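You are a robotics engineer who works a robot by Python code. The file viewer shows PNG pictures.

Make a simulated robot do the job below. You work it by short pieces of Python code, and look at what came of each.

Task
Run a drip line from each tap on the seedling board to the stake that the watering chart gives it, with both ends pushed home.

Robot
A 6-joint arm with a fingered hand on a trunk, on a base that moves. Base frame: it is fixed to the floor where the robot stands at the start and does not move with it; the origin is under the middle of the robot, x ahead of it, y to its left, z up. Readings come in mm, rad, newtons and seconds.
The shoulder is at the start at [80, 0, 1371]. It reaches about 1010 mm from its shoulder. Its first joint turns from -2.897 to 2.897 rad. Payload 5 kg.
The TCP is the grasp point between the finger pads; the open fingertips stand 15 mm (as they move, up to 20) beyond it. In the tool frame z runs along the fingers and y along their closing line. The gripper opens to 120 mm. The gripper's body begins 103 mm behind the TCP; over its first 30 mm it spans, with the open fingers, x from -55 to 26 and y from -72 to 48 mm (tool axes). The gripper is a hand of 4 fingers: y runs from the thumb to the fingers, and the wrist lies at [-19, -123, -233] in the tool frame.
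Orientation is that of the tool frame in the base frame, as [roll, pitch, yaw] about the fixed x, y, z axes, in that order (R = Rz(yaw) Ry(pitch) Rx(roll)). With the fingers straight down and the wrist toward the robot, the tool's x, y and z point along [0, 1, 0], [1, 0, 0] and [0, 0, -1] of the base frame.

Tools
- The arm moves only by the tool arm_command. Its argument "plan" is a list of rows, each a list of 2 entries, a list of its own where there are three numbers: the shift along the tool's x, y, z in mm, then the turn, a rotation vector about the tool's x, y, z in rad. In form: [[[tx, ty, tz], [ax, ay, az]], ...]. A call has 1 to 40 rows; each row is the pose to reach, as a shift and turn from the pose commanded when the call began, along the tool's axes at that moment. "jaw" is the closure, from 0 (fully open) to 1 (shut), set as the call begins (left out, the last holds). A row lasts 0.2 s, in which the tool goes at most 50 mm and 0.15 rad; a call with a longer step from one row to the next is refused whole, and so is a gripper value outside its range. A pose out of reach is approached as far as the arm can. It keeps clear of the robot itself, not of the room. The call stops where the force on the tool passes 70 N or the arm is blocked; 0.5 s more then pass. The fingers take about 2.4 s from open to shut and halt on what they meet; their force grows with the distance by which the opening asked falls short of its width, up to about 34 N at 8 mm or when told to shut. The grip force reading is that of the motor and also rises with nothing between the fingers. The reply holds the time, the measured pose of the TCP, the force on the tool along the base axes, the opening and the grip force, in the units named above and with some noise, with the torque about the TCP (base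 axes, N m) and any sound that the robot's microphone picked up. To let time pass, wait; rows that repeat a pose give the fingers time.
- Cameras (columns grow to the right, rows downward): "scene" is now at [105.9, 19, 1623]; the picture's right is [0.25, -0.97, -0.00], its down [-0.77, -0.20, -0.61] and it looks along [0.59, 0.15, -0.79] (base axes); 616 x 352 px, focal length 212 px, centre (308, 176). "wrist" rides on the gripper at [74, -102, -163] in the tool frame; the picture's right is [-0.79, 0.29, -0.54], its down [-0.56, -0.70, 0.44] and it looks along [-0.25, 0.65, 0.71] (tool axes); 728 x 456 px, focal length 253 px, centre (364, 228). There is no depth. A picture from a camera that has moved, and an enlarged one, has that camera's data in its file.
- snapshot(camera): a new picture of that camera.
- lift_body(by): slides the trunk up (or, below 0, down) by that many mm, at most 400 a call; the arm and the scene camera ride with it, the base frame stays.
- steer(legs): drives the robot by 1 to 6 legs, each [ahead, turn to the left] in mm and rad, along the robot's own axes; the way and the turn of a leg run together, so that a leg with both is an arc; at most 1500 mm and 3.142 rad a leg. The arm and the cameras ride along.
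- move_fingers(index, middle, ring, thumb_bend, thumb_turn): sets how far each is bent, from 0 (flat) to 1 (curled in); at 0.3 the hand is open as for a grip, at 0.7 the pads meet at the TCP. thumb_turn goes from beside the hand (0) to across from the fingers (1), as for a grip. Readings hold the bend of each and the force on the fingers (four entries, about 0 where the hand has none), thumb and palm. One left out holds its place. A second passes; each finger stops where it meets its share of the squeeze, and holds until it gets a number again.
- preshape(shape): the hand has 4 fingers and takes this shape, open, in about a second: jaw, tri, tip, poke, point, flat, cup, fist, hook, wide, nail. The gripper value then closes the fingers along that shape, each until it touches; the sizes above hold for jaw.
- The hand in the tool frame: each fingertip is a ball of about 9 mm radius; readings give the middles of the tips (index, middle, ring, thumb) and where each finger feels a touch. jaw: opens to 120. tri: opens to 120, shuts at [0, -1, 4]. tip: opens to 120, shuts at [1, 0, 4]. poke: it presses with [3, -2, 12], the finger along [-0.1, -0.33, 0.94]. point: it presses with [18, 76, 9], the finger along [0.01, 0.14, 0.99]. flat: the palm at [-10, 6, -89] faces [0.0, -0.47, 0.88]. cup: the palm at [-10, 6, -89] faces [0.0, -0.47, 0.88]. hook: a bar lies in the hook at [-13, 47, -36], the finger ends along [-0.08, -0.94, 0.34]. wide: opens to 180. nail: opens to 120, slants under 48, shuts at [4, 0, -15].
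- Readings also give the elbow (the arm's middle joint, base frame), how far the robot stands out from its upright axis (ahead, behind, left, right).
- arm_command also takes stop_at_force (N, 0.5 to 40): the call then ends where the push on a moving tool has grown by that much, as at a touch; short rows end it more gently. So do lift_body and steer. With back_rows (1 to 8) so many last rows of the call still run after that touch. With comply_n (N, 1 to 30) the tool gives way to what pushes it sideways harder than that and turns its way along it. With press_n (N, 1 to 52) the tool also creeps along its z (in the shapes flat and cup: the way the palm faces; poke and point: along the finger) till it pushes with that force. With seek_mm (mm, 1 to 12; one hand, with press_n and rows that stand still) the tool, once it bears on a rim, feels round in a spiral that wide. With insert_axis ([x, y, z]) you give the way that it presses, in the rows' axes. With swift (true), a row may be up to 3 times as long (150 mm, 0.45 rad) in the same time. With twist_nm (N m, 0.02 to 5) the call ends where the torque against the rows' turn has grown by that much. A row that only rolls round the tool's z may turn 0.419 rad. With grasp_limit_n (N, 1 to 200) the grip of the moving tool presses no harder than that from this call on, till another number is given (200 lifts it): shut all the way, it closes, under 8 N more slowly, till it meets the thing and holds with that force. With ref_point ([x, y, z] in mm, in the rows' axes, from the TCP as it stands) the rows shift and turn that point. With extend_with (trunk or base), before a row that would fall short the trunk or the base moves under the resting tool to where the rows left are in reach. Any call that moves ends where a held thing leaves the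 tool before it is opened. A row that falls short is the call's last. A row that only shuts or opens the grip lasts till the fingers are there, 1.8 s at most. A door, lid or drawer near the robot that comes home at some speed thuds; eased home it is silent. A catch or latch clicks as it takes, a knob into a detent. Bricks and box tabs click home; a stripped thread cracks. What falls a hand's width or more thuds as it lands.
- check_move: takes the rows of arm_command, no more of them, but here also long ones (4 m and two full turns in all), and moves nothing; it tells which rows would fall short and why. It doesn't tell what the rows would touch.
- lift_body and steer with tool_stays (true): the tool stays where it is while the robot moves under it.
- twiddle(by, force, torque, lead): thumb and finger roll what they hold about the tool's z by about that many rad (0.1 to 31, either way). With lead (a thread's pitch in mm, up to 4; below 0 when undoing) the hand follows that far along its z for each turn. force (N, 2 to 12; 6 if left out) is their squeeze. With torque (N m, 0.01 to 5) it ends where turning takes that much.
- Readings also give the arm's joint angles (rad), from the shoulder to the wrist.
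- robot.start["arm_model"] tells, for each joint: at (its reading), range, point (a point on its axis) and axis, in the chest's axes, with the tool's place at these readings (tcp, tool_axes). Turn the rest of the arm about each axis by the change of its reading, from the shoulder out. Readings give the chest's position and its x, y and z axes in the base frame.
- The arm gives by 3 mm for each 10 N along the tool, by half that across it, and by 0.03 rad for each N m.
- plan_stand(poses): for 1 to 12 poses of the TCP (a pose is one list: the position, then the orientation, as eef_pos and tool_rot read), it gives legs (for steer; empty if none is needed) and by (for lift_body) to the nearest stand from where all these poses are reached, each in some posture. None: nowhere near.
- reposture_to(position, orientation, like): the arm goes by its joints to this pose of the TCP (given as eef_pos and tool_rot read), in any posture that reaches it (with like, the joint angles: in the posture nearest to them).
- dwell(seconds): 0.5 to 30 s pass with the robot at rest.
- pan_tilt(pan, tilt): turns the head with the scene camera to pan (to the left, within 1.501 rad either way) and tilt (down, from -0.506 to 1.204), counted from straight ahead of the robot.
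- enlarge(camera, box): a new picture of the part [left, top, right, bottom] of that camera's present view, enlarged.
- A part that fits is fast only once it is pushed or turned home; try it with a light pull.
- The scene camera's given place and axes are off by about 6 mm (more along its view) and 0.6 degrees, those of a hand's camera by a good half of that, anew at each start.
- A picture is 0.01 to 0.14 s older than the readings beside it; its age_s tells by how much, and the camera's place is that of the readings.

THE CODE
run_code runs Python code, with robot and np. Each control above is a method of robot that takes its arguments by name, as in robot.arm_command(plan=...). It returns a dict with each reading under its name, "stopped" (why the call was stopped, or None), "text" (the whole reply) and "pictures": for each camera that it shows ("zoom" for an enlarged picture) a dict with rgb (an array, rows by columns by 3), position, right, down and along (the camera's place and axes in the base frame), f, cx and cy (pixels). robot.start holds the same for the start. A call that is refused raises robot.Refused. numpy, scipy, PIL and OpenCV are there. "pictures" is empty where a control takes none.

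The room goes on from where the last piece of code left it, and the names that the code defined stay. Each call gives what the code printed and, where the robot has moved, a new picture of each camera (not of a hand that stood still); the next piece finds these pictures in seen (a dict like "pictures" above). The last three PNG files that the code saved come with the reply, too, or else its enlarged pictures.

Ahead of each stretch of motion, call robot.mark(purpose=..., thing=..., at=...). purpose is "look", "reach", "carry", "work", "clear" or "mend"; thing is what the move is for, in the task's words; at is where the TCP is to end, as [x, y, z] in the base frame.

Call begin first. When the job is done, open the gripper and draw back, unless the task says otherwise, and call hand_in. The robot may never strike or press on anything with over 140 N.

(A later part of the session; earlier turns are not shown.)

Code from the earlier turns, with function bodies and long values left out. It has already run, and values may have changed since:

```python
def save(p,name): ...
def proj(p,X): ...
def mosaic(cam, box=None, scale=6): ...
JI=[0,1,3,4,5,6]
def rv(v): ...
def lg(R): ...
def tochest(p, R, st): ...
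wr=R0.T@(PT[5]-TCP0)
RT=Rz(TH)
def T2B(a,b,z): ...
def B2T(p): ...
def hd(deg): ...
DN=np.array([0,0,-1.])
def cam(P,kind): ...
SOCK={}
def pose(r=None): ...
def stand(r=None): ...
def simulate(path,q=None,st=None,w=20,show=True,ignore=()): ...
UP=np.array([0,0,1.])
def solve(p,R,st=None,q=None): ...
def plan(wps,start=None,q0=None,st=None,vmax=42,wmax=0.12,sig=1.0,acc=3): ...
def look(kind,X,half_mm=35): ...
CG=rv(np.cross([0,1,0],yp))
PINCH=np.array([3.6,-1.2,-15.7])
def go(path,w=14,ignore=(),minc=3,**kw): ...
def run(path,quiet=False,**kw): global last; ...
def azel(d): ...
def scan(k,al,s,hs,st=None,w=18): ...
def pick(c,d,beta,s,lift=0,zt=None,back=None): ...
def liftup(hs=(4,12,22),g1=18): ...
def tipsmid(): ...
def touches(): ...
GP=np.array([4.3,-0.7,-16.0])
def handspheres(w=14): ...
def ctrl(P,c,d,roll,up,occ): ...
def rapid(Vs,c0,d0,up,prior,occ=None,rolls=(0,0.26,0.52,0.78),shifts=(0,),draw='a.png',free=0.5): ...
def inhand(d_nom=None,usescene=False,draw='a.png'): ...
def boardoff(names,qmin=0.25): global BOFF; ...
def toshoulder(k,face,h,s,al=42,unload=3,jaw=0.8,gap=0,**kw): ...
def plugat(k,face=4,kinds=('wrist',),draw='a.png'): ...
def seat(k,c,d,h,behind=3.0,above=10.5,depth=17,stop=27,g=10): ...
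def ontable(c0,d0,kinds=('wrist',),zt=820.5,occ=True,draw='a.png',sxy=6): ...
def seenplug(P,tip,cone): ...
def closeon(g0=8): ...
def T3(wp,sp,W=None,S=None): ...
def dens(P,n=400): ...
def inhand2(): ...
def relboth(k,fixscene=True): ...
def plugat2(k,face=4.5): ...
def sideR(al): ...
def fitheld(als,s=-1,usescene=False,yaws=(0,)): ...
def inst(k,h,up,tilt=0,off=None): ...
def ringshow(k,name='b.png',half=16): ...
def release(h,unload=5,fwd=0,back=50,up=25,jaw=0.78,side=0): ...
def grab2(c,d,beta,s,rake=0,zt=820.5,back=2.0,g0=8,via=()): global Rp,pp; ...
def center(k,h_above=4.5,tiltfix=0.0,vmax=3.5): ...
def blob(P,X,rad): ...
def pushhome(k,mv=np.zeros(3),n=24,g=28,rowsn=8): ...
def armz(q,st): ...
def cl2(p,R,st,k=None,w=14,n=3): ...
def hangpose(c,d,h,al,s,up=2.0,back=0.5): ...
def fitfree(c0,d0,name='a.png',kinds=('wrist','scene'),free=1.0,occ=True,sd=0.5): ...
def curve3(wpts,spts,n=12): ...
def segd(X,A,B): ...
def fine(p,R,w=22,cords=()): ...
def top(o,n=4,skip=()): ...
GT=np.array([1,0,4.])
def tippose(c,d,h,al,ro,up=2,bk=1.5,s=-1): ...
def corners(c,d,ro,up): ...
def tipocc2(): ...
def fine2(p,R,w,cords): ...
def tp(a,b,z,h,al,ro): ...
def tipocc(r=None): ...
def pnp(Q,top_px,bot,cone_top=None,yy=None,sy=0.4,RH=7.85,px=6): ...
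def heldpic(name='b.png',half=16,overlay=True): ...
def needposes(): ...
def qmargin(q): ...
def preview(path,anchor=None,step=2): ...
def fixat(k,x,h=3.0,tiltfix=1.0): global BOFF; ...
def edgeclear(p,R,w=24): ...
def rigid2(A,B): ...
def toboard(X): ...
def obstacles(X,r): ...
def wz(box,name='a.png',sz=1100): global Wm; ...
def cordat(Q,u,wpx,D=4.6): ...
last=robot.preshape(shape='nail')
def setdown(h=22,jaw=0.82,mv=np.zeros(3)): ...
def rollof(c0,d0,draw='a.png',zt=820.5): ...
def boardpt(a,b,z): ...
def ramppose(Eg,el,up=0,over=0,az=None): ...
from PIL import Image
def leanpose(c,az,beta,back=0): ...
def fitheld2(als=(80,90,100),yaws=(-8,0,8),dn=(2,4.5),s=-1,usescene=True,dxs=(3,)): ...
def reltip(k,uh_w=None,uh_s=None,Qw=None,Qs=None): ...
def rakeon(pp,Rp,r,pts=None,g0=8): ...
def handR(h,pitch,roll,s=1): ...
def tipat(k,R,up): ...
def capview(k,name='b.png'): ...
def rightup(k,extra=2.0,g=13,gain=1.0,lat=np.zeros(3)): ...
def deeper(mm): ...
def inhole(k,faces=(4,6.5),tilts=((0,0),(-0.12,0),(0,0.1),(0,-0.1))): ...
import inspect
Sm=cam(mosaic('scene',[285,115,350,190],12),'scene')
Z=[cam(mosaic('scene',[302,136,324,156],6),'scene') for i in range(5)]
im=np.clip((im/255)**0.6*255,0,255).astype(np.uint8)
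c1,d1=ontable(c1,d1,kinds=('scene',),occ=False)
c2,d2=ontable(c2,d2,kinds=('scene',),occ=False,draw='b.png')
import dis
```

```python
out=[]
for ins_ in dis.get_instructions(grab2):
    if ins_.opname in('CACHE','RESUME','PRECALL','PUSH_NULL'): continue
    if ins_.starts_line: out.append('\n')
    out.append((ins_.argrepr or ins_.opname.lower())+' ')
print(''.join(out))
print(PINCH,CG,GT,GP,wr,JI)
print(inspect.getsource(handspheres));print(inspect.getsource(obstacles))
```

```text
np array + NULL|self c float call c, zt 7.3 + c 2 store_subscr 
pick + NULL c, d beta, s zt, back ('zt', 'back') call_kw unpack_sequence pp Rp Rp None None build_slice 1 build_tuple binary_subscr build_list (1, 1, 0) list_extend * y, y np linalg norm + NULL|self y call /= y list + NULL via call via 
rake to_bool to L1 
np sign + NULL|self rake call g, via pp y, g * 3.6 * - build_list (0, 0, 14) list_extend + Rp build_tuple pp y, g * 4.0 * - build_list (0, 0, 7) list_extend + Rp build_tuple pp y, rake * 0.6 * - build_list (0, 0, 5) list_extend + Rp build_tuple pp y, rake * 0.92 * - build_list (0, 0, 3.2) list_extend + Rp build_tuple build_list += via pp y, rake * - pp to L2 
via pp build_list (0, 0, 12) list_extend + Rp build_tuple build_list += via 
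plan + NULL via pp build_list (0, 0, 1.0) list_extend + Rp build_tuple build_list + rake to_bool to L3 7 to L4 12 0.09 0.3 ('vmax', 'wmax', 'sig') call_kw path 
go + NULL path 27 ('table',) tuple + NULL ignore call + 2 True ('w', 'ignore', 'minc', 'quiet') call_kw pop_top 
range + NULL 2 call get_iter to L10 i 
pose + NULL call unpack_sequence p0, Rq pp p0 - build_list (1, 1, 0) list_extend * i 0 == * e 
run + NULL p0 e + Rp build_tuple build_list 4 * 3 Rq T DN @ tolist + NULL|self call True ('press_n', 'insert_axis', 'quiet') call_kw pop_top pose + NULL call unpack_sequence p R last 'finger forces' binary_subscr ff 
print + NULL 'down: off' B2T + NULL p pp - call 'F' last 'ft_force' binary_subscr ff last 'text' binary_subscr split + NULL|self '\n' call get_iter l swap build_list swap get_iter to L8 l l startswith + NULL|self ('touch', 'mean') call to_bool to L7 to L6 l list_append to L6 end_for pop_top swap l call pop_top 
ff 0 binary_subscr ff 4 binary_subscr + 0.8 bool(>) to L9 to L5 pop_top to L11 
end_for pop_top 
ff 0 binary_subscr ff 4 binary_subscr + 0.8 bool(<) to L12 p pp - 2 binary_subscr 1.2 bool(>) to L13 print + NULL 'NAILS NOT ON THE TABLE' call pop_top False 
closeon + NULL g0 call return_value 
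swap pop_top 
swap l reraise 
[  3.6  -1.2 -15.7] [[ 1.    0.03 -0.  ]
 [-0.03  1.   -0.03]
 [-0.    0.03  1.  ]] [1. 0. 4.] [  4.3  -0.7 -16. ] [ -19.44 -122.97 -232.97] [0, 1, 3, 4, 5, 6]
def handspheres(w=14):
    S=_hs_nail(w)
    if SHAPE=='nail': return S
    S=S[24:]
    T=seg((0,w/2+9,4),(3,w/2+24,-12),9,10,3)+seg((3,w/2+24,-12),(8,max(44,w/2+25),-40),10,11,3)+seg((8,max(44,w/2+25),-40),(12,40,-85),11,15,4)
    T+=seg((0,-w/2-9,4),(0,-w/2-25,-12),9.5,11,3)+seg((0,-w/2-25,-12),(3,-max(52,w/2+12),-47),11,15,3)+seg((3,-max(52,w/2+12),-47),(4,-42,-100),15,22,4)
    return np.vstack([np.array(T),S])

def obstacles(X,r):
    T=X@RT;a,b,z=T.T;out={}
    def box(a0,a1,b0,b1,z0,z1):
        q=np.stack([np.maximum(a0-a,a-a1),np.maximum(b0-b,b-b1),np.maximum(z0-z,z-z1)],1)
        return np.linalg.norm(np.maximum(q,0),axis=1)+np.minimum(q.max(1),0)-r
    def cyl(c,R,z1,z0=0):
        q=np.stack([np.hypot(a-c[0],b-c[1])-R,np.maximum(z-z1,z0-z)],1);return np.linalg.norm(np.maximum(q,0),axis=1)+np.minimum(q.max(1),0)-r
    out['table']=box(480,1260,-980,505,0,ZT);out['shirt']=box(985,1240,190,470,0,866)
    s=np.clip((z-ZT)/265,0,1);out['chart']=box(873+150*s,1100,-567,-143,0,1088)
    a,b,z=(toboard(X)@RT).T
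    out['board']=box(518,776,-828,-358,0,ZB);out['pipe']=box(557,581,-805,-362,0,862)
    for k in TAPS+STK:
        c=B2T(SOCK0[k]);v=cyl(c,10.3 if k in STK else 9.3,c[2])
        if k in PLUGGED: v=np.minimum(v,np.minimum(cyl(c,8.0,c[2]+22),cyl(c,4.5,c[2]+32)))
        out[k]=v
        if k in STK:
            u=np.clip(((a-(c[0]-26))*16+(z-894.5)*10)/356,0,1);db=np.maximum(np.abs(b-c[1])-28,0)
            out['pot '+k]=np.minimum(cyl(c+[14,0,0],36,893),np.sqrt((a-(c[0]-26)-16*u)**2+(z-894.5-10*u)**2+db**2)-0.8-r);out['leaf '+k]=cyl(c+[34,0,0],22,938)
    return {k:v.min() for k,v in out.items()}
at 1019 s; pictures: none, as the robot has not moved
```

```python
for k in ('t2','t1','coffee','papaya'):
    for s_,al_ in ((-1,84),(1,78),(1,100)):
        print(k,s_,al_);scan(k,al_,s_,(-20,-33,-45,-60,-75))
```

```text
t2 -1 84
  h -20 [-0.27  1.89 -1.27 -0.46  2.79] [('t1', -1), ('t3', 11), ('board', 12)]
  h -33 [-0.2   1.83 -1.41 -0.85  2.92] [('t1', 0), ('pipe', 9), ('board', 12)]
  h -45 [-0.1   1.74 -1.45 -1.17  2.97] [('t1', 0), ('pipe', 5), ('board', 11)]
  h -60 [ 0.05  1.58 -1.48 -1.5   3.02] [('pipe', -3), ('t1', 4), ('pot papaya', 4)]
  h -75 [ 0.22  1.36 -1.49 -1.77  3.08] [('pipe', -12), ('t1', -8), ('pot papaya', -5)]
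t2 1 78
  h -20 [ 0.08  1.75  1.39 -1.53 -2.75] [('t3', 1), ('t1', 2), ('pipe', 22)]
  h -33 [-0.05  1.89  1.3  -1.27 -2.68] [('t1', 2), ('t3', 10), ('pipe', 22)]
  h -45 [-0.15  1.99  1.18 -1.   -2.57] [('t1', 2), ('t3', 17), ('pipe', 22)]
  h -60 [-0.23  2.06  0.85 -0.62 -2.27] [('t1', 6), ('pot papaya', 14), ('pipe', 22)]
  h -75 [-0.25  2.07 -0.07 -0.42 -1.38] [('pot papaya', 1), ('t1', 15), ('pipe', 22)]
t2 1 100
  h -20 [ 0.06  1.52  1.71 -1.5   3.03] [('t1', -5), ('t3', 2), ('pipe', 9)]
  h -33 [-0.08  1.67  1.71 -1.22  3.01] [('t1', -9), ('pipe', 4), ('t3', 11)]
  h -45 [-0.18  1.77  1.73 -0.92  2.95] [('t1', -8), ('pipe', 0), ('t3', 18)]
  h -60 [-0.26  1.84  1.87 -0.47  2.77] [('pipe', -5), ('t1', 2), ('pot papaya', 15)]
  h -75 [-0.27  1.84 -2.76 -0.15  1.08] [('pipe', -7), ('table', 0), ('pot papaya', 4)]
t1 -1 84
  h -20 [-0.31  1.92 -1.37 -0.61  2.89] [('board', 12), ('pipe', 13), ('t2', 14)]
  h -33 [-0.22  1.85 -1.43 -1.    2.96] [('pipe', 10), ('board', 12), ('t2', 18)]
  h -45 [-0.12  1.75 -1.47 -1.3   2.98] [('pipe', 5), ('board', 12), ('table', 19)]
  h -60 [ 0.04  1.59 -1.49 -1.61  3.02] [('pipe', -3), ('board', 11), ('table', 19)]
  h -75 [ 0.21  1.37 -1.49 -1.86  3.09] [('pipe', -12), ('board', 7), ('table', 19)]
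t1 1 78
  h -20 [-0.02  1.85  1.37 -1.48 -2.73] [('t2', 7), ('pipe', 22), ('t3', 37)]
  h -33 [-0.14  1.98  1.28 -1.21 -2.66] [('t2', 13), ('pipe', 22), ('pot papaya', 35)]
  h -45 [-0.24  2.06  1.14 -0.91 -2.54] [('t2', 20), ('pipe', 22), ('pot papaya', 33)]
  h -60 [-0.31  2.12  0.7  -0.52 -2.13] [('pipe', 22), ('t2', 26), ('pot papaya', 29)]
  h -75 [-0.3   2.11 -0.42 -0.45 -1.03] [('table', 20), ('pipe', 22), ('pot papaya', 24)]
t1 1 100
  h -20 [-0.04  1.63  1.71 -1.44  3.04] [('t2', 5), ('pipe', 12), ('board', 22)]
  h -33 [-0.17  1.76  1.72 -1.15  2.99] [('pipe', 11), ('t2', 12), ('board', 23)]
  h -45 [-0.27  1.84  1.76 -0.82  2.91] [('pipe', 11), ('t2', 19), ('board', 21)]
  h -60 [-0.33  1.89  2.03 -0.35  2.6 ] [('pipe', 11), ('table', 20), ('board', 24)]
  h -75 [-0.32  1.88 -2.18 -0.26  0.49] [('table', -4), ('pipe', 13), ('pot papaya', 24)]
coffee -1 84
  h -20 [ 0.06  1.75 -1.21 -0.8   2.65] [('leaf papaya', -8), ('pot papaya', 2), ('papaya', 2)]
  h -33 [ 0.15  1.63 -1.36 -1.1   2.79] [('leaf papaya', 2), ('leaf coffee', 10), ('pot papaya', 15)]
  h -45 [ 0.27  1.48 -1.44 -1.35  2.88] [('leaf papaya', 8), ('leaf coffee', 9), ('pot coffee', 13)]
  h -60 [ 0.44  1.21 -1.49 -1.63  3.  ] [('leaf coffee', 8), ('pot coffee', 10), ('leaf papaya', 16)]
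  h -75 [ 0.66  0.83 -1.46 -1.87 -3.1 ] [('leaf coffee', 7), ('pot coffee', 9), ('leaf papaya', 25)]
coffee 1 78
  h -20 [ 0.23  1.73  1.23 -1.24 -2.53] [('papaya', 9), ('leaf papaya', 11), ('leaf coffee', 13)]
  h -33 [ 0.14  1.86  1.03 -0.99 -2.36] [('leaf papaya', 11), ('leaf coffee', 12), ('papaya', 14)]
  h -45 [ 0.08  1.93  0.73 -0.77 -2.11] [('leaf coffee', 11), ('leaf papaya', 12), ('papaya', 19)]
  h -60 [ 0.05  1.96  0.12 -0.61 -1.56] [('leaf coffee', 9), ('leaf papaya', 14), ('papaya', 32)]
  h -75 [ 0.09  1.91 -0.55 -0.69 -0.94] [('leaf coffee', 9), ('leaf papaya', 19), ('papaya', 41)]
coffee 1 100
  h -20 [ 0.18  1.56  1.65 -1.12 -3.14] [('pipe', -22), ('t2', -15), ('leaf papaya', -9)]
  h -33 [ 0.07  1.69  1.58 -0.8  -3.12] [('pipe', -12), ('leaf papaya', -3), ('t1', -3)]
  h -45 [ 0.01  1.76  1.49 -0.48 -3.09] [('pipe', -10), ('board', -3), ('t1', 0)]
  h -60 [-0.01  1.78  0.71 -0.08 -2.38] [('pipe', -7), ('board', 0), ('leaf coffee', 7)]
  h -75 [ 0.04  1.72 -1.46 -0.37 -0.28] [('leaf coffee', 4), ('table', 13), ('leaf papaya', 17)]
papaya -1 84
  h -20 [-0.11  1.94 -1.06 -0.64  2.52] [('leaf papaya', 11), ('t3', 15), ('pot papaya', 18)]
  h -33 [-0.03  1.86 -1.29 -0.97  2.71] [('leaf papaya', 10), ('pot papaya', 16), ('t1', 23)]
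  h -45 [ 0.07  1.74 -1.4  -1.24  2.8 ] [('leaf papaya', 9), ('pot papaya', 13), ('t1', 22)]
  h -60 [ 0.22  1.54 -1.48 -1.54  2.88] [('leaf papaya', 8), ('pot papaya', 10), ('t1', 21)]
  h -75 [ 0.39  1.29 -1.51 -1.8   2.98] [('leaf papaya', 7), ('pot papaya', 9), ('t1', 25)]
papaya 1 78
  h -20 [ 0.18  1.8   1.32 -1.43 -2.57] [('leaf papaya', 13), ('t3', 38), ('pepper', 42)]
  h -33 [ 0.07  1.94  1.17 -1.18 -2.45] [('leaf papaya', 12), ('t3', 40), ('pot papaya', 43)]
  h -45 [-0.01  2.04  0.95 -0.95 -2.28] [('leaf papaya', 11), ('pot papaya', 43), ('t3', 46)]
  h -60 [-0.07  2.1   0.48 -0.69 -1.87] [('leaf papaya', 9), ('coffee', 43), ('pot papaya', 43)]
  h -75 [-0.06  2.09 -0.25 -0.64 -1.21] [('leaf papaya', 9), ('coffee', 27), ('pot papaya', 43)]
papaya 1 100
  h -20 [ 0.12  1.62  1.67 -1.33 -3.1 ] [('leaf papaya', 13), ('table', 13), ('t3', 18)]
  h -33 [ 0.    1.77  1.62 -1.04 -3.1 ] [('leaf papaya', 11), ('table', 13), ('t3', 26)]
  h -45 [-0.08  1.86  1.55 -0.73 -3.1 ] [('leaf papaya', 9), ('table', 13), ('t3', 34)]
  h -60 [-0.14  1.92  1.37 -0.29 -3.  ] [('leaf papaya', 7), ('table', 13), ('board', 31)]
  h -75 [-0.13  1.9  -1.23 -0.19 -0.47] [('leaf papaya', 4), ('table', 13), ('board', 14)]
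at 1019 s; pictures: none, as the robot has not moved
```

```python
for pos in ((560,-280),(650,-250),(780,-290)):
    print(pos)
    for az in (-180,160,140,120,100,80,60,40,20,0,-20,-40):
        row=[]
        for be in (0,10):
            p,R=pick(T2B(*pos,828),hd(az),be,-1,zt=820.5);q=solve(p,R)
            row.append(None if q is None else q[[1,3,4,5,6]].round(2).tolist())
        print('  ',az,row)
```

```text
(560, -280)
   -180 [[-0.03, 2.12, -0.75, -1.96, 1.22], [0.06, 2.02, -0.81, -2.08, 1.09]]
   160 [[0.08, 2.0, -0.79, -2.16, 1.48], [0.16, 1.89, -0.82, -2.26, 1.35]]
   140 [[0.18, 1.87, -0.77, -2.34, 1.75], [0.25, 1.77, -0.74, -2.43, 1.64]]
   120 [[0.26, 1.75, -0.65, -2.48, 2.08], [0.32, 1.67, -0.57, -2.55, 2.0]]
   100 [[0.33, 1.66, -0.43, -2.59, 2.49], [0.36, 1.6, -0.29, -2.64, 2.45]]
   80 [[0.37, 1.59, -0.12, -2.63, 2.97], [0.38, 1.57, 0.06, -2.65, 2.96]]
   60 [[0.38, 1.57, 0.21, -2.62, -2.82], [0.37, 1.59, 0.39, -2.6, -2.83]]
   40 [[0.37, 1.6, 0.48, -2.54, -2.39], [0.33, 1.65, 0.63, -2.5, -2.43]]
   20 [[0.32, 1.66, 0.66, -2.42, -2.03], [0.27, 1.74, 0.76, -2.36, -2.11]]
   0 [[0.26, 1.76, 0.76, -2.28, -1.74], [0.19, 1.85, 0.81, -2.2, -1.84]]
   -20 [[0.17, 1.88, 0.78, -2.13, -1.48], [0.09, 1.98, 0.79, -2.03, -1.59]]
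   -40 [[0.07, 2.0, 0.74, -1.95, -1.23], [-0.01, 2.1, 0.71, -1.83, -1.34]]
(650, -250)
   -180 [[0.18, 1.86, -0.75, -1.97, 1.31], [0.27, 1.74, -0.79, -2.08, 1.2]]
   160 [[0.29, 1.72, -0.76, -2.16, 1.59], [0.37, 1.59, -0.76, -2.24, 1.49]]
   140 [[0.39, 1.57, -0.69, -2.31, 1.91], [0.46, 1.45, -0.63, -2.38, 1.82]]
   120 [[0.47, 1.43, -0.53, -2.43, 2.28], [0.53, 1.33, -0.42, -2.48, 2.22]]
   100 [[0.54, 1.32, -0.29, -2.5, 2.7], [0.57, 1.26, -0.14, -2.52, 2.66]]
   80 [[0.57, 1.26, 0.0, -2.51, -3.14], [0.58, 1.25, 0.16, -2.51, 3.12]]
   60 [[0.57, 1.25, 0.28, -2.47, -2.71], [0.55, 1.29, 0.43, -2.45, -2.74]]
   40 [[0.54, 1.3, 0.5, -2.39, -2.32], [0.5, 1.38, 0.63, -2.35, -2.37]]
   20 [[0.48, 1.41, 0.65, -2.28, -1.98], [0.42, 1.51, 0.74, -2.22, -2.05]]
   0 [[0.4, 1.54, 0.73, -2.14, -1.68], [0.32, 1.66, 0.78, -2.06, -1.76]]
   -20 [[0.31, 1.69, 0.75, -1.98, -1.4], [0.22, 1.81, 0.74, -1.88, -1.49]]
   -40 [[0.2, 1.84, 0.69, -1.82, -1.13], [0.12, 1.95, 0.64, -1.7, -1.22]]
(780, -290)
   -180 [[0.49, 1.39, -0.7, -1.8, 1.36], [0.59, 1.22, -0.73, -1.88, 1.29]]
   160 [[0.62, 1.17, -0.69, -1.95, 1.69], [0.73, 0.96, -0.66, -2.0, 1.64]]
   140 [[0.76, 0.92, -0.59, -2.05, 2.05], [0.9, 0.65, -0.51, -2.05, 2.02]]
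   120 [[0.93, 0.58, -0.41, -2.06, 2.45], None]
   100 [None, None]
   80 [None, None]
   60 [None, None]
   40 [None, None]
   20 [[0.99, 0.46, 0.52, -1.89, -2.24], [0.83, 0.78, 0.63, -1.95, -2.25]]
   0 [[0.8, 0.84, 0.65, -1.88, -1.86], [0.68, 1.07, 0.71, -1.85, -1.9]]
   -20 [[0.65, 1.12, 0.69, -1.78, -1.52], [0.54, 1.3, 0.71, -1.71, -1.58]]
   -40 [[0.52, 1.34, 0.66, -1.65, -1.19], [0.43, 1.5, 0.61, -1.56, -1.26]]
at 1019 s; pictures: none, as the robot has not moved
```

```python
def cordclear(path,w=26,box=(560,860,-880,-440,1050)):
    S=handspheres(w);res=[]
    for p,R in path:
        T=(p+S[:,:3]@R.T)@RT;a,b,z=T.T
        q=np.stack([np.maximum(box[0]-a,a-box[1]),np.maximum(box[2]-b,b-box[3]),z-box[4]],1)
        res.append(round(float((np.linalg.norm(np.maximum(q,0),axis=1)+np.minimum(q.max(1),0)-S[:,3]).min())))
    return res
cS,dS=c1.copy(),d1.copy()
dS=hd(-159)
pp,Rp=pick(cS,dS,0,-1,zt=820.5,back=3);yv=Rp[:,1]*[1,1,0];yv/=np.linalg.norm(yv)
ph=pp-yv*10+[0,0,30]
p0,Rn=pose()
wps=[(p0+T2B(-12,15,125),Rn),(T2B(640,-480,1190),None),(T2B(700,-250,1150),None),(T2B(765,-40,980),None),(ph+[0,0,45],Rp,'j'),(ph,Rp)]
path=plan(wps,vmax=45,wmax=0.135)
simulate(path,w=26);print(cordclear(path));preview(path,step=3)
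```

```text
rows 29 ikerr 0.0 margin 0.01 dq 0.21 min|j6| 1.42 wd 632 qend [-0.49  0.57  1.35 -0.73 -1.93  1.45] [('table', (33, 28)), ('ginger', (42, 0)), ('pepper', (57, 0)), ('t6', (81, 0))]
[-48, -26, 14, 53, 81, 100, 112, 116, 111, 114, 126, 146, 169, 191, 211, 218, 226, 234, 242, 250, 262, 279, 299, 321, 342, 364, 385, 393, 396]
[ 627. -647. 1017.] wrist [ 363. -656. 1027.] low 909  barb [ 16. -72.] [ 1.26  0.44  1.43  1.6  -1.42 -2.61]
[ 621. -612. 1125.] wrist [ 358. -619. 1149.] low 1028  barb [ 20. -75.] [ 1.25  0.46  1.77  1.49 -1.44 -2.21]
[ 639. -495. 1178.] wrist [ 385. -482. 1251.] low 1121  barb [ 70. -79.] [ 1.07  0.43  2.25  1.13 -1.53 -1.6 ]
[ 667. -377. 1172.] wrist [ 425. -359. 1276.] low 1153  barb [ 88. -61.] [ 0.77  0.4   2.49  0.76 -1.63 -1.01]
[ 692. -280. 1154.] wrist [ 460. -276. 1280.] low 1138  barb [ 87. -40.] [ 0.48  0.38  2.56  0.46 -1.71 -0.55]
[ 713. -209. 1117.] wrist [ 498. -215. 1270.] low 1106  barb [ 83. -22.] [ 0.25  0.37  2.51  0.2  -1.77 -0.15]
[ 732. -146. 1066.] wrist [ 545. -153. 1252.] low 1064  barb [74. -8.] [ 0.04  0.36  2.39 -0.05 -1.83  0.23]
[ 753.  -78. 1011.] wrist [ 600.  -69. 1225.] low 1015  barb [57. -3.] [-0.18  0.39  2.19 -0.31 -1.89  0.64]
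[771. -19. 947.] wrist [ 661.   38. 1180.] low 951  barb [37. -8.] [-0.37  0.47  1.86 -0.58 -1.96  1.06]
[780.  16. 861.] wrist [ 716.  129. 1091.] low 867  barb [ 21. -17.] [-0.49  0.56  1.4  -0.73 -1.95  1.42]
[780.  17. 847.] wrist [ 719.  134. 1076.] low 853  barb [ 20. -18.] [-0.49  0.57  1.35 -0.73 -1.93  1.45]
at 1019 s; pictures: none, as the robot has not moved
```

```python
wps=[(p0+T2B(-8,12,115),Rn),(T2B(665,-480,1170),None),(T2B(735,-260,1125),None),(T2B(775,-50,975),None),(ph+[0,0,45],Rp,'j'),(ph,Rp)]
path=plan(wps,vmax=45,wmax=0.135)
simulate(path,w=26);print(cordclear(path))
robot.mark(purpose='reach',thing='drip line end (line for tap 2)',at=(pp-yv*34).round().tolist())
go(path,w=26,jaw=0.80)
cS,dS=ontable(c1,d1)
c2w,d2w=ontable(c2,d2,draw='b.png')
```

```text
rows 28 ikerr 0.0 margin 0.03 dq 0.22 min|j6| 1.42 wd 632 qend [-0.49  0.57  1.35 -0.73 -1.93  1.45] [('table', (33, 27)), ('ginger', (42, 0)), ('pepper', (56, 0)), ('t6', (81, 0))]
[-48, -26, 14, 51, 73, 88, 96, 96, 91, 95, 110, 131, 156, 180, 192, 203, 212, 223, 232, 246, 264, 286, 310, 334, 359, 383, 393, 396]
rows 28 ikerr 0.0 margin 0.03 dq 0.22 min|j6| 1.42 wd 632 qend [-0.49  0.57  1.35 -0.73 -1.93  1.45] [('table', (33, 27)), ('ginger', (42, 0)), ('pepper', (56, 0)), ('t6', (81, 0))]
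t 1025.5 T [786.12  20.27 847.06] F [-0.2, -0.7, 0.2] Tq [0.0, 0.01, 0.0] w 25.8 gf 0.0 ff [0.0, 0.0, 0.0, 0.1, 0.0, 0.0] tips [3.6, 21.2, -15.3] [1.6, -21.8, -16.7] q [-0.489, 0.588, 0.0, 1.319, -0.724, -1.927, 1.47] stop: None
   > joints allow a turn about the tool's z of: [0.175, -3.84]
   miss [5.79 2.79 0.01] [-0.17 -0.12 -0.73]
plug [783.1    0.96 829.16] [-121.7    3.2] score 0.29 [0. 0.]
plug [783.13  -4.68 828.71] [-155.4    5.1] score 0.44 [0. 0.]
at 1026 s; pictures: scene, wrist, a.png, b.png
```

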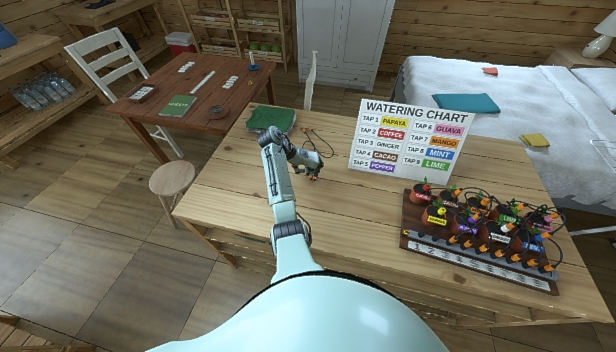

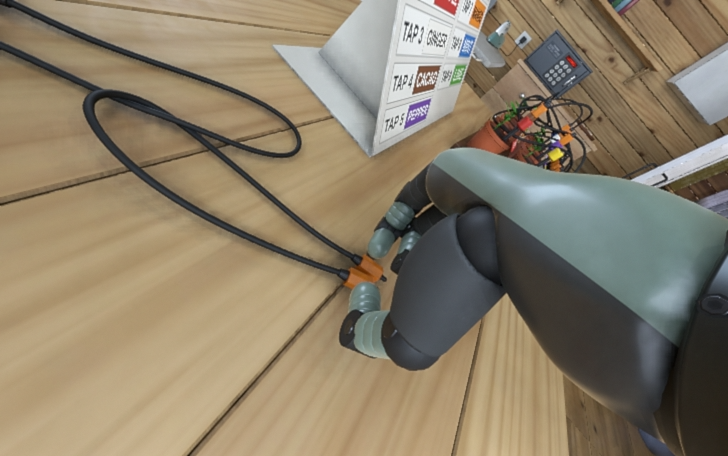

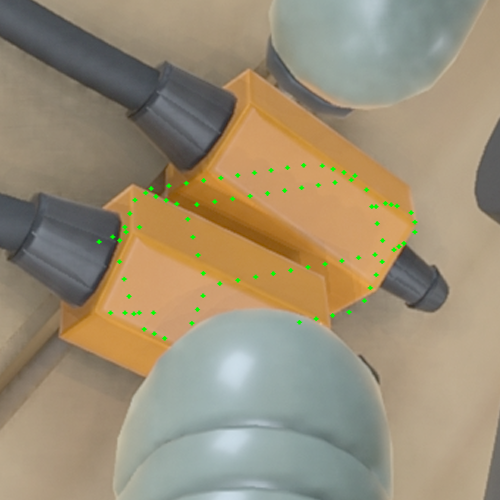

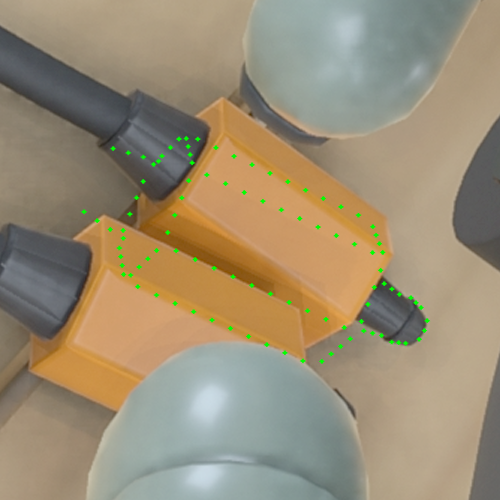

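```python
Pw=look('wrist',(c1+c2)/2,40);save(Pw,'w.png');print(Pw['rgb'].shape)
print(proj(Pw,c1),proj(Pw,c2))
```

```text
(456, 728, 3)
[333.35 259.78] [393.69 194.7 ]
at 1026 s; pictures: w.png
```

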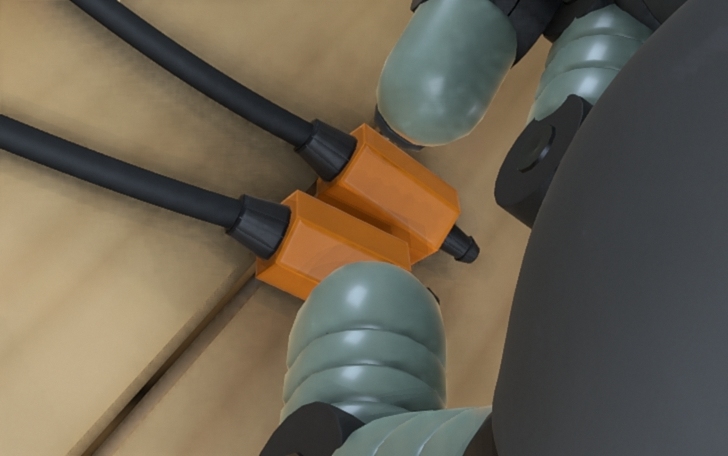

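```python
ca,da=seenplug(Pw,(432,296),(238,215));cb,db_=seenplug(Pw,(472,253),(305,135))
print(B2T(ca),azel(da),B2T(cb),azel(db_))
cS,dS=ontable(ca,da,sxy=2);c2w,d2w=ontable(cb,db_,draw='b.png',sxy=2)
print(B2T(tipsmid()))
```

```text
[783.25   8.33 827.5 ] (np.float64(-151.0), np.float64(0.0)) [783.16  -9.73 827.5 ] (np.float64(-163.6), np.float64(0.0))
plug [783.17   2.6  830.6 ] [-121.2   -0.4] score 0.26 [0. 0.]
plug [782.95  -6.76 827.1 ] [-158.1    6. ] score 0.46 [0. 0.]
[788.3   21.93 863.04]
at 1026 s; pictures: a.png, b.png
```

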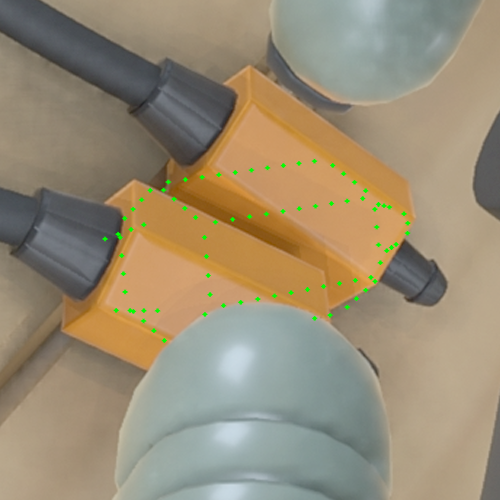

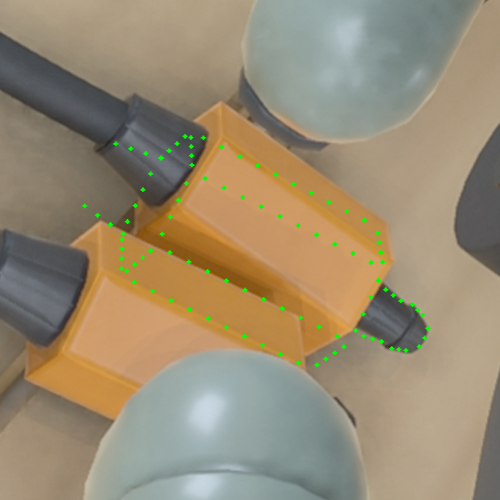

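```python
def ontable2(c0,d0,zt=820.5,draw='a.png',sxy=3):
    Vs=[look('wrist',c0,30)]
    def prior(c,d): return np.r_[(c-c0)[:2]/sxy,(c[2]-zt-7.3)/1.0,d[2]/0.06,np.cross(d,d0)[2]/0.2]
    c,d,ro,sc,off=rapid(Vs,c0,d0,UP,prior,tipocc(),draw=draw,free=1.5)
    print('plug',B2T(c),np.round(azel(d),1),'score %.2f'%sc,'roll',np.degrees(ro)%60);return c,d
cS,dS=ontable2(c1,d1);c2w,d2w=ontable2(c2,d2,draw='b.png')
```

```text
plug [784.01  10.92 829.36] [-155.9    5.3] score 0.74 roll 6.617146195910294
plug [783.75  -8.76 828.37] [-165.2    1.4] score 0.78 roll 3.353231122815535
at 1026 s; pictures: a.png, b.png
```

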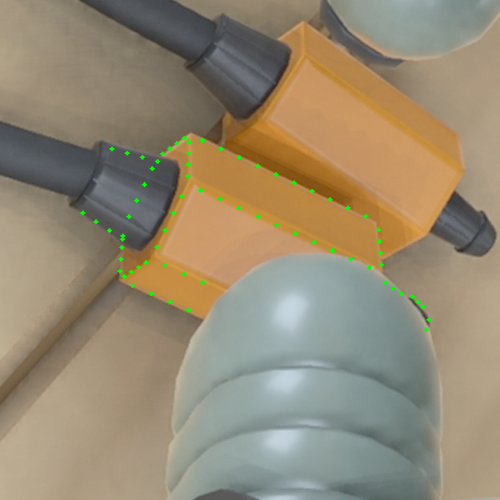

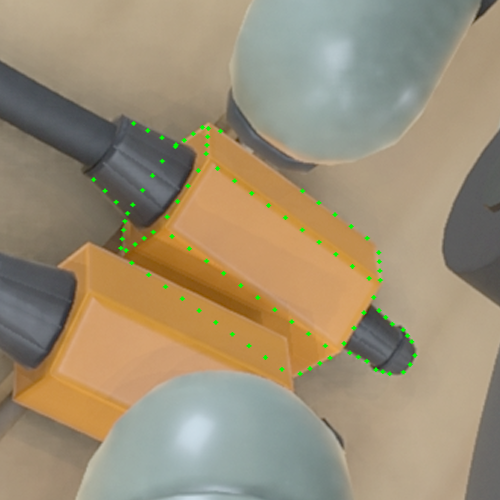

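```python
cS=T2B(783.6,10.2,827.8);dS=hd(-160)
pp,Rp=pick(cS,dS,0,-1,zt=820.5,back=3)
ok=rakeon(pp,Rp,34,pts=((10,20),(10,13),(10.3,9.5),(12.4,6.5),(16.4,3.5),(22.4,1.3),(29,0.2),(33,-0.3),(34,-0.5)))
print(ok,B2T(tipsmid()))
Pw=look('wrist',tipsmid(),45);save(Pw,'w.png')
```

```text
down: off [-1.63 -0.34  5.24] [3.0, 0.1, 0.0, 0.1, 0.0, 0.1] ['mean force: [0.73, 0.42, 3.85]', 'touch: [[0.5, 40.2, -13.2], -, -, -]']
False [773.54  41.79 837.44]
at 1029 s; pictures: scene, wrist, w.png
```

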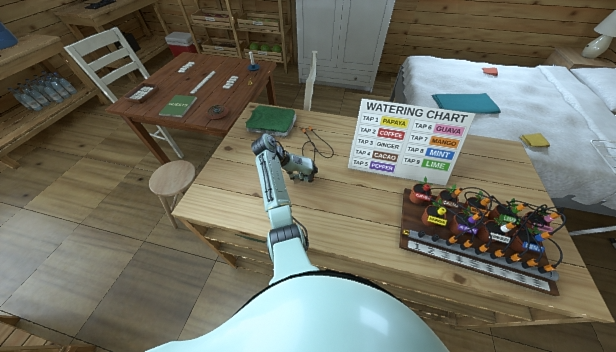

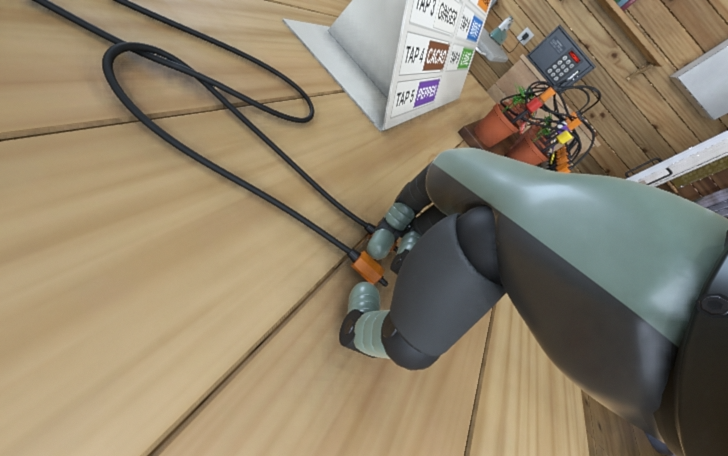

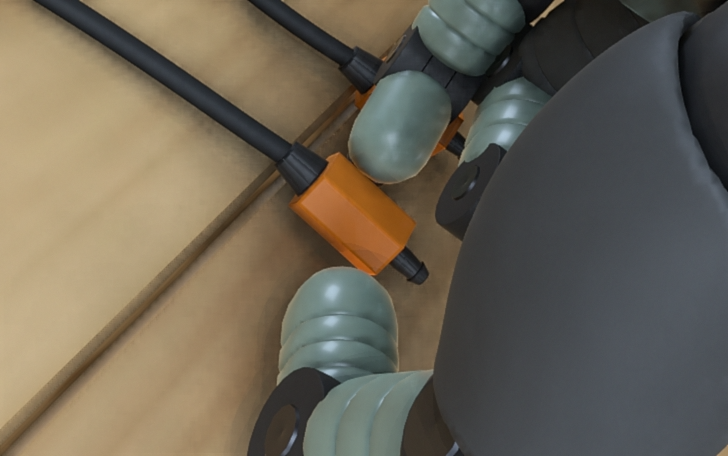

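```python
ca,da=seenplug(Pw,(422,277),(285,157));print(B2T(ca),azel(da))
cS,dS=ontable2(ca,da)
cb,db_=seenplug(Pw,(465,152),(350,60));print(B2T(cb),azel(db_))
p,R=pose();print(R.T@(cS-p),R.T@(cb-p),azel(-R[:,0]))
```

```text
[774.2   33.37 827.5 ] (np.float64(-171.0), np.float64(0.0))
plug [775.59  35.56 830.12] [-174.6    3.4] score 0.82 roll 28.183819182555734
[781.47  -2.69 827.5 ] (np.float64(-165.9), np.float64(0.0))
[ 2.57  6.29 -7.6 ] [-4.12 44.28 -3.59] (np.float64(-161.3), np.float64(-0.2))
at 1029 s; pictures: a.png
```

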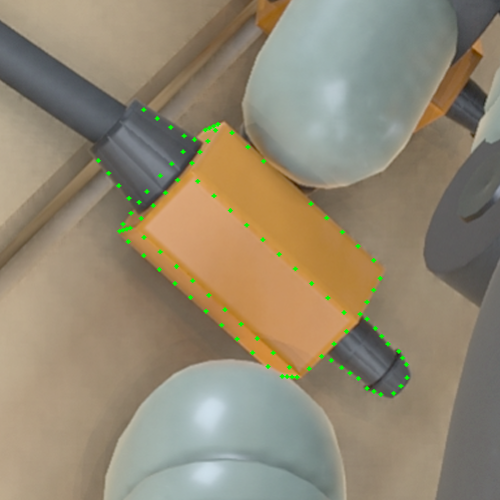

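```python
ct=T2B(775.3,55,827.8)
for az in (-165,-170,-175,-180):
    for be in (0,-5):
        p,R=pick(ct,hd(az),be,-1,zt=820.5,back=3);print(az,be,solve(p,R)[JI],R.T@(cb-p))
print(robot.start['arm_model'])
```

```text
-165 0 [-0.55  0.63  1.16 -0.69 -1.93  1.67] [-6.62 56.26 -8.63]
-165 -5 [-0.55  0.58  1.24 -0.71 -1.89  1.71] [-7.03 56.3  -9.69]
-170 0 [-0.54  0.66  1.1  -0.68 -1.96  1.76] [-1.58 56.67 -8.61]
-170 -5 [-0.55  0.61  1.18 -0.7  -1.92  1.79] [-2.01 56.7  -9.24]
-175 0 [-0.54  0.7   1.03 -0.66 -1.98  1.85] [ 3.48 56.64 -8.61]
-175 -5 [-0.55  0.64  1.12 -0.68 -1.96  1.88] [ 3.04 56.66 -8.8 ]
-180 0 [-0.53  0.73  0.96 -0.63 -2.01  1.94] [ 8.52 56.17 -8.63]
-180 -5 [-0.55  0.68  1.06 -0.66 -1.98  1.97] [ 8.06 56.17 -8.37]
{'at': [0.68295, 0.47211, 0.0, 2.11063, 0.43476, -2.0101, -0.37926], 'range': [[-2.86234, 2.86234], [-1.15192, 2.16421], [0.0, 0.0], [0.03491, 2.56563], [-2.86234, 2.86234], [-2.00713, 2.00713], [-3.00197, 3.00197]], 'point': [[79.9, 0.1, 105.1], [79.9, 0.1, 0.1], [123.0, -34.9, -108.7], [250.3, -138.5, -344.9], [320.5, -195.6, -273.2], [415.5, -272.9, -77.2], [457.9, -273.0, -132.9]], 'axis': [[0.0001, -0.0001, -1.0], [-0.6311, -0.7757, 0.0], [0.0, 0.0, 0.0], [-0.6311, -0.7757, 0.0], [0.4111, -0.3345, 0.848], [-0.2954, -0.9289, -0.2232], [0.6057, -0.0013, -0.7957]], 'slides': [False, False, False, False, False, False, False], 'tcp': [539.6, -253.8, -309.6], 'tool_axes': [[0.0009, 1.0, -0.001], [1.0, -0.0009, 0.0048], [0.0048, -0.001, -1.0]]}
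at 1029 s; pictures: none, as the robot has not moved
```

```python
pp,Rp=pick(T2B(775.0,55,827.8),hd(-173),-2,-1,zt=820.5,back=3);pn,Rn=pose()
path=[]
for t_,z_ in ((0.03,7.5),(0.2,7),(0.45,5.5),(0.7,3.7),(0.9,2.2),(1,1.5)):
    x=pn+(pp-pn)*t_;x[2]=pp[2]+z_;path.append((x,rv(lg(Rp@Rn.T)*t_)@Rn))
run(path,quiet=True)
p0,Rq=pose();e=(pp-p0)*[1,1,0]
run([(p0+e,Rq)]*4,press_n=3,insert_axis=(Rq.T@DN).tolist(),quiet=True);p,R=pose()
print('down: off',B2T(p-pp),last['finger forces'],[l for l in last['text'].split('\n') if l.startswith(('touch','mean'))])
cS,dS=ontable2(T2B(775,49,828),hd(-177),sxy=4);print(R.T@(cS-p),azel(-R[:,0]))
```

```text
down: off [ 2.16 -0.   -3.39] [0.2, 0.0, 0.1, 0.1, 2.5, 0.0] ['mean force: [-0.28, 0.08, 1.14]', 'touch: [-, -, -, [1.1, -20.5, -7.0]]']
plug [777.19  48.77 829.59] [-173.8    1.7] score 0.73 roll 3.1664830280310197
[  0.08   4.98 -15.94] (np.float64(-175.0), np.float64(-2.0))
at 1032 s; pictures: scene, wrist, a.png
```

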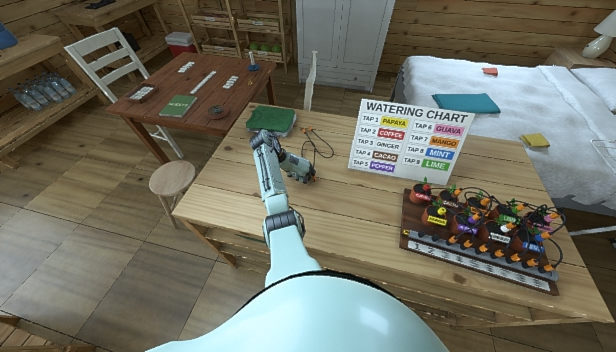

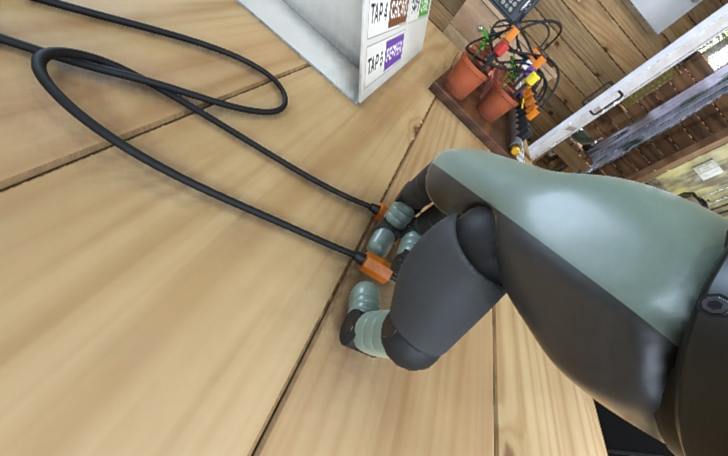

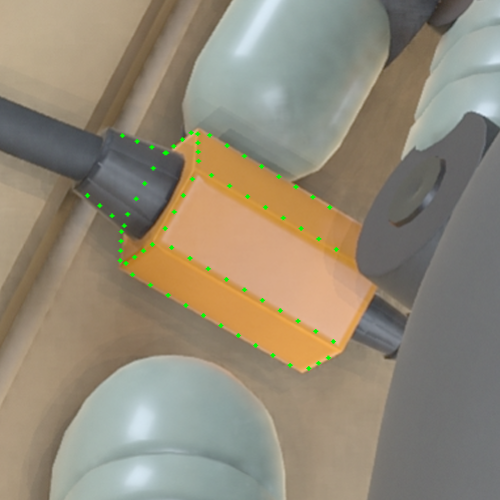

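```python
ok=closeon(8)
if ok:
    robot.mark(purpose='carry',thing='drip line end to tap 2',at=(SOCK['t2']+[0,0,30]).round().tolist())
    liftup(g1=18);touches();fitheld2(als=(82,90,98),yaws=(-6,0,6),dn=(2,4.5),s=-1,usescene=False,dxs=(2,4))
```

```text
gap 31.0 [3.4, 0.0, 0.1, 0.0, 4.7, 0.0] ['touch: [[6.2, 6.1, -14.2], -, -, [2.1, -10.9, -12.4]]']
t 1034.2 T [777.32  53.1  832.98] F [0.7, 0.1, -0.1] Tq [0.03, 0.02, 0.02] w 7.8 gf 18.1 ff [15.7, 0.0, 0.1, 0.0, 15.4, 0.1] tips [5.2, 11.1, -14.7] [2.6, -14.5, -17.2] q [-0.539, 0.663, 0.0, 1.143, -0.681, -2.002, 1.791] stop: None
   > touch: [[5.2, 6.0, -16.1], -, -, [2.9, -8.1, -15.4]]
   > joints allow a turn about the tool's z of: [0.0, -4.189]
   miss [ 2.07 -0.28 -1.06] [0.03 0.03 0.  ]
   touch offsets [ 0.  -5.1 -1.4] [0.3 6.4 1.8]
[0.67, 0.67, 0.68, 0.68, 0.73] held c [ -0.16  -0.88 -17.02] rel. tips [-4.06  0.82 -1.07] alpha -99.7 yaw -0.5 roll 26 score 0.67 off [0. 0.] tip [-19.88  -1.04 -20.38]
at 1034 s; pictures: scene, wrist, a.png
```

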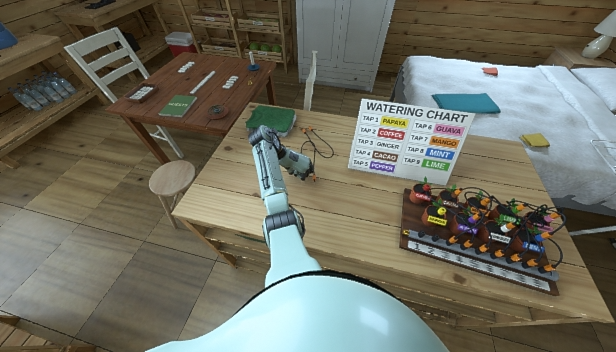

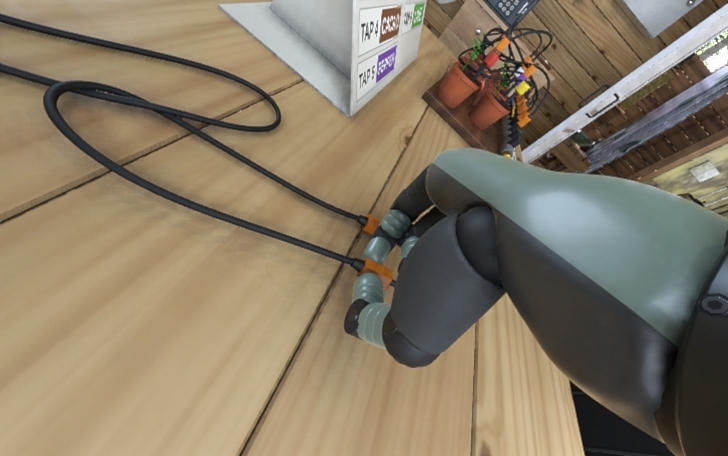

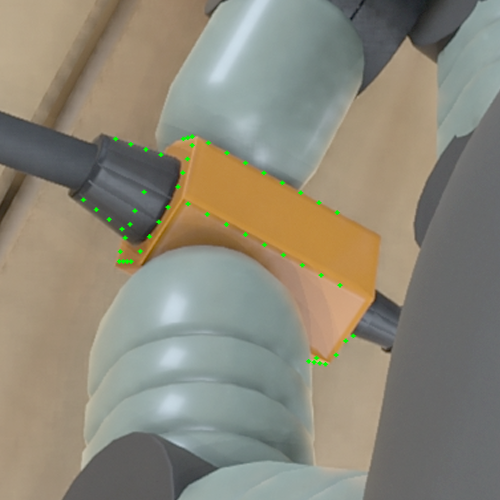

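```python
pn,Rn=pose()
R1=handR(-12,22,0,s=-1);p1=T2B(860,25,1160)
print(solve(p1,R1)[JI])
wps=[(pn+T2B(8,0,45),Rn),(T2B(830,45,1020),None),(p1,R1,'j')]
path=plan(wps,vmax=30,wmax=0.1);simulate(path,w=10);preview(path,step=2)
pt,Rt=inst('t2',-33,22,tilt=14);print(cl2(pt,Rt,stand(),k='t2',w=8))
```

```text
[-0.62  0.7   1.61 -1.3  -1.72  2.18]
rows 15 ikerr 16.2 margin 0.00 dq 0.10 min|j6| 1.72 wd 670 qend [-0.62  0.7   1.61 -1.3  -1.72  2.18] [('table', (28, 0)), ('chart', (178, 0)), ('shirt', (185, 0)), ('board', (376, 4))]
[779.  53. 843.] wrist [ 740.  179. 1072.] low 848  barb [-176.    7.] [-0.54  0.68  1.15 -0.69 -2.01  1.78]
[790.  52. 890.] wrist [ 730.  176. 1116.] low 895  barb [-176.    2.] [-0.54  0.67  1.28 -0.74 -2.01  1.75]
[801.  50. 929.] wrist [ 702.  173. 1141.] low 933  barb [-178.   -9.] [-0.56  0.63  1.44 -0.82 -2.01  1.8 ]
[815.  48. 972.] wrist [ 682.  175. 1162.] low 975  barb [180. -20.] [-0.58  0.62  1.54 -0.91 -1.95  1.87]
[ 829.   44. 1021.] wrist [ 669.  179. 1182.] low 1018  barb [177. -31.] [-0.6   0.62  1.59 -1.01 -1.89  1.95]
[ 842.   37. 1074.] wrist [ 662.  184. 1201.] low 1061  barb [173. -42.] [-0.62  0.64  1.62 -1.12 -1.83  2.04]
[ 854.   29. 1131.] wrist [ 663.  189. 1220.] low 1108  barb [169. -53.] [-0.62  0.67  1.62 -1.24 -1.76  2.13]
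[ 860.   25. 1160.] wrist [ 667.  192. 1229.] low 1132  barb [167. -58.] [-0.62  0.7   1.61 -1.3  -1.72  2.18]
[ 860.   25. 1160.] wrist [ 667.  192. 1229.] low 1132  barb [167. -58.] [-0.62  0.7   1.61 -1.3  -1.72  2.18]
(array([ 0.38, -0.17,  1.86, -1.39, -0.85,  2.88]), [('t3', 11.9), ('pipe', 12.8), ('t1', 18.3)])
at 1034 s; pictures: none, as the robot has not moved
```

```python
wps=[(pn+T2B(8,0,45),None),(T2B(830,45,1020),None),(p1,R1,'j')]
path=plan(wps,vmax=30,wmax=0.1)
go(path,w=10,grasp_limit_n=16);touches()
Sm=cam(mosaic('scene',[250,60,400,210],6),'scene');save(Sm,'s.png')
```

```text
rows 15 ikerr 0.0 margin 0.01 dq 0.10 min|j6| 1.72 wd 666 qend [-0.62  0.7   1.61 -1.3  -1.72  2.18] [('table', (24, 0)), ('chart', (178, 0)), ('shirt', (187, 0)), ('board', (368, 3))]
t 1037.7 T [ 860.06   24.97 1161.68] F [0.5, 0.6, 1.1] Tq [0.0, -0.03, -0.03] w 7.1 gf 16.1 ff [14.5, 0.0, 0.0, 0.0, 14.5, 0.0] tips [5.2, 11.1, -14.7] [2.6, -14.5, -17.2] q [-0.621, 0.695, 0.0, 1.62, -1.295, -1.726, 2.169] stop: None
   > touch: [[5.7, 6.7, -15.2], -, -, [1.9, -8.1, -16.3]]
   > joints allow a turn about the tool's z of: [0.698, -4.014]
   miss [ 0.06 -0.03  1.68] [ 0.05 -0.01  0.17]
   touch offsets [ 0.5 -4.4 -0.5] [-0.7  6.4  0.9]
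at 1039 s; pictures: scene, wrist, s.png
```

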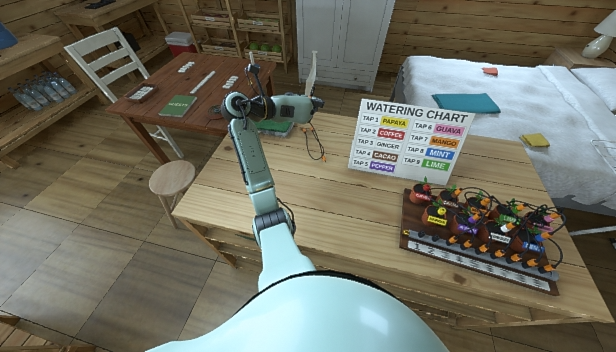

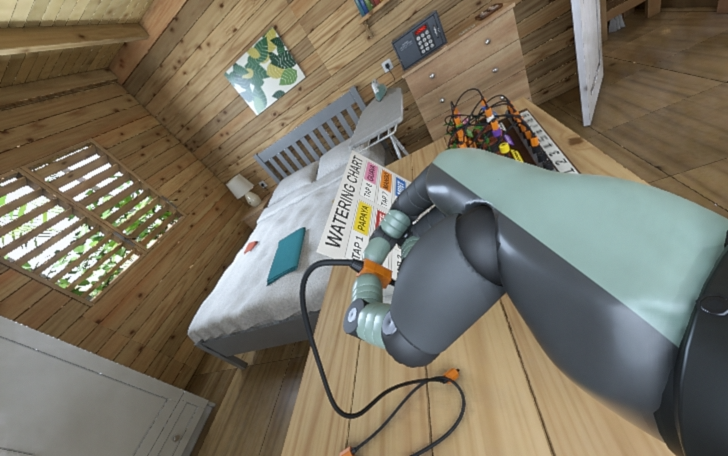

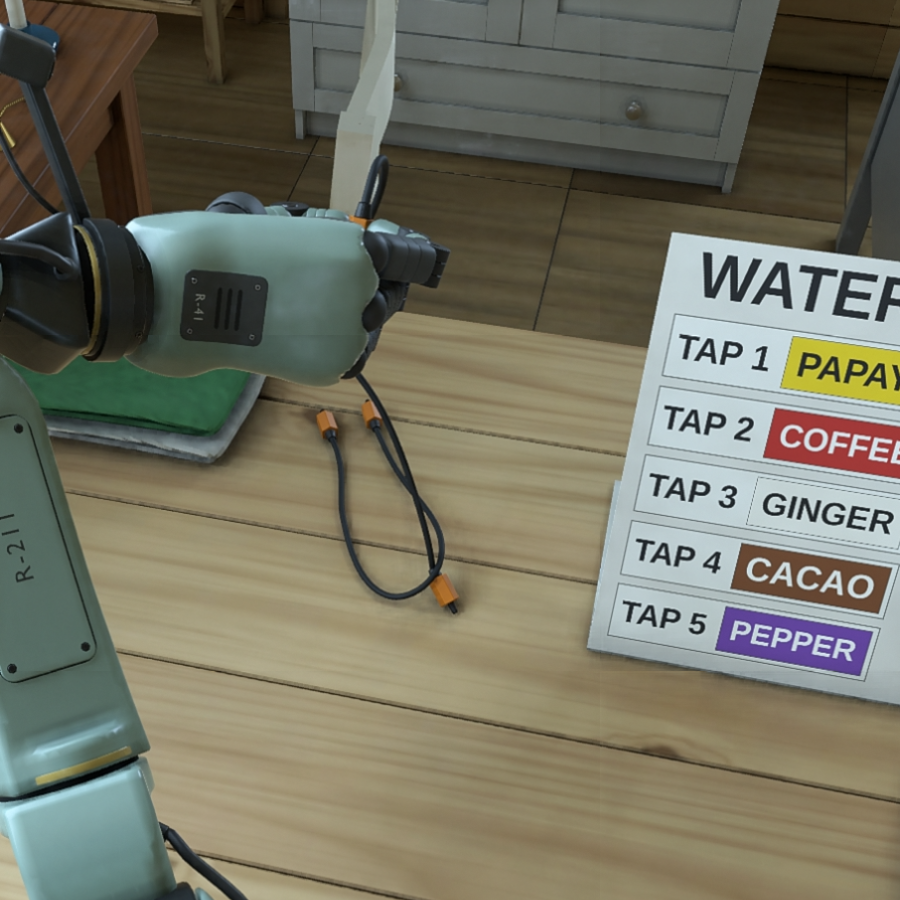

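```python
Sm=cam(mosaic('scene',[295,115,340,170],16),'scene');save(Sm,'s.png')
W0=cam(mosaic('wrist',[290,250,490,456],5),'wrist');save(W0,'w.png')
```

```text
at 1039 s; pictures: s.png, w.png
```

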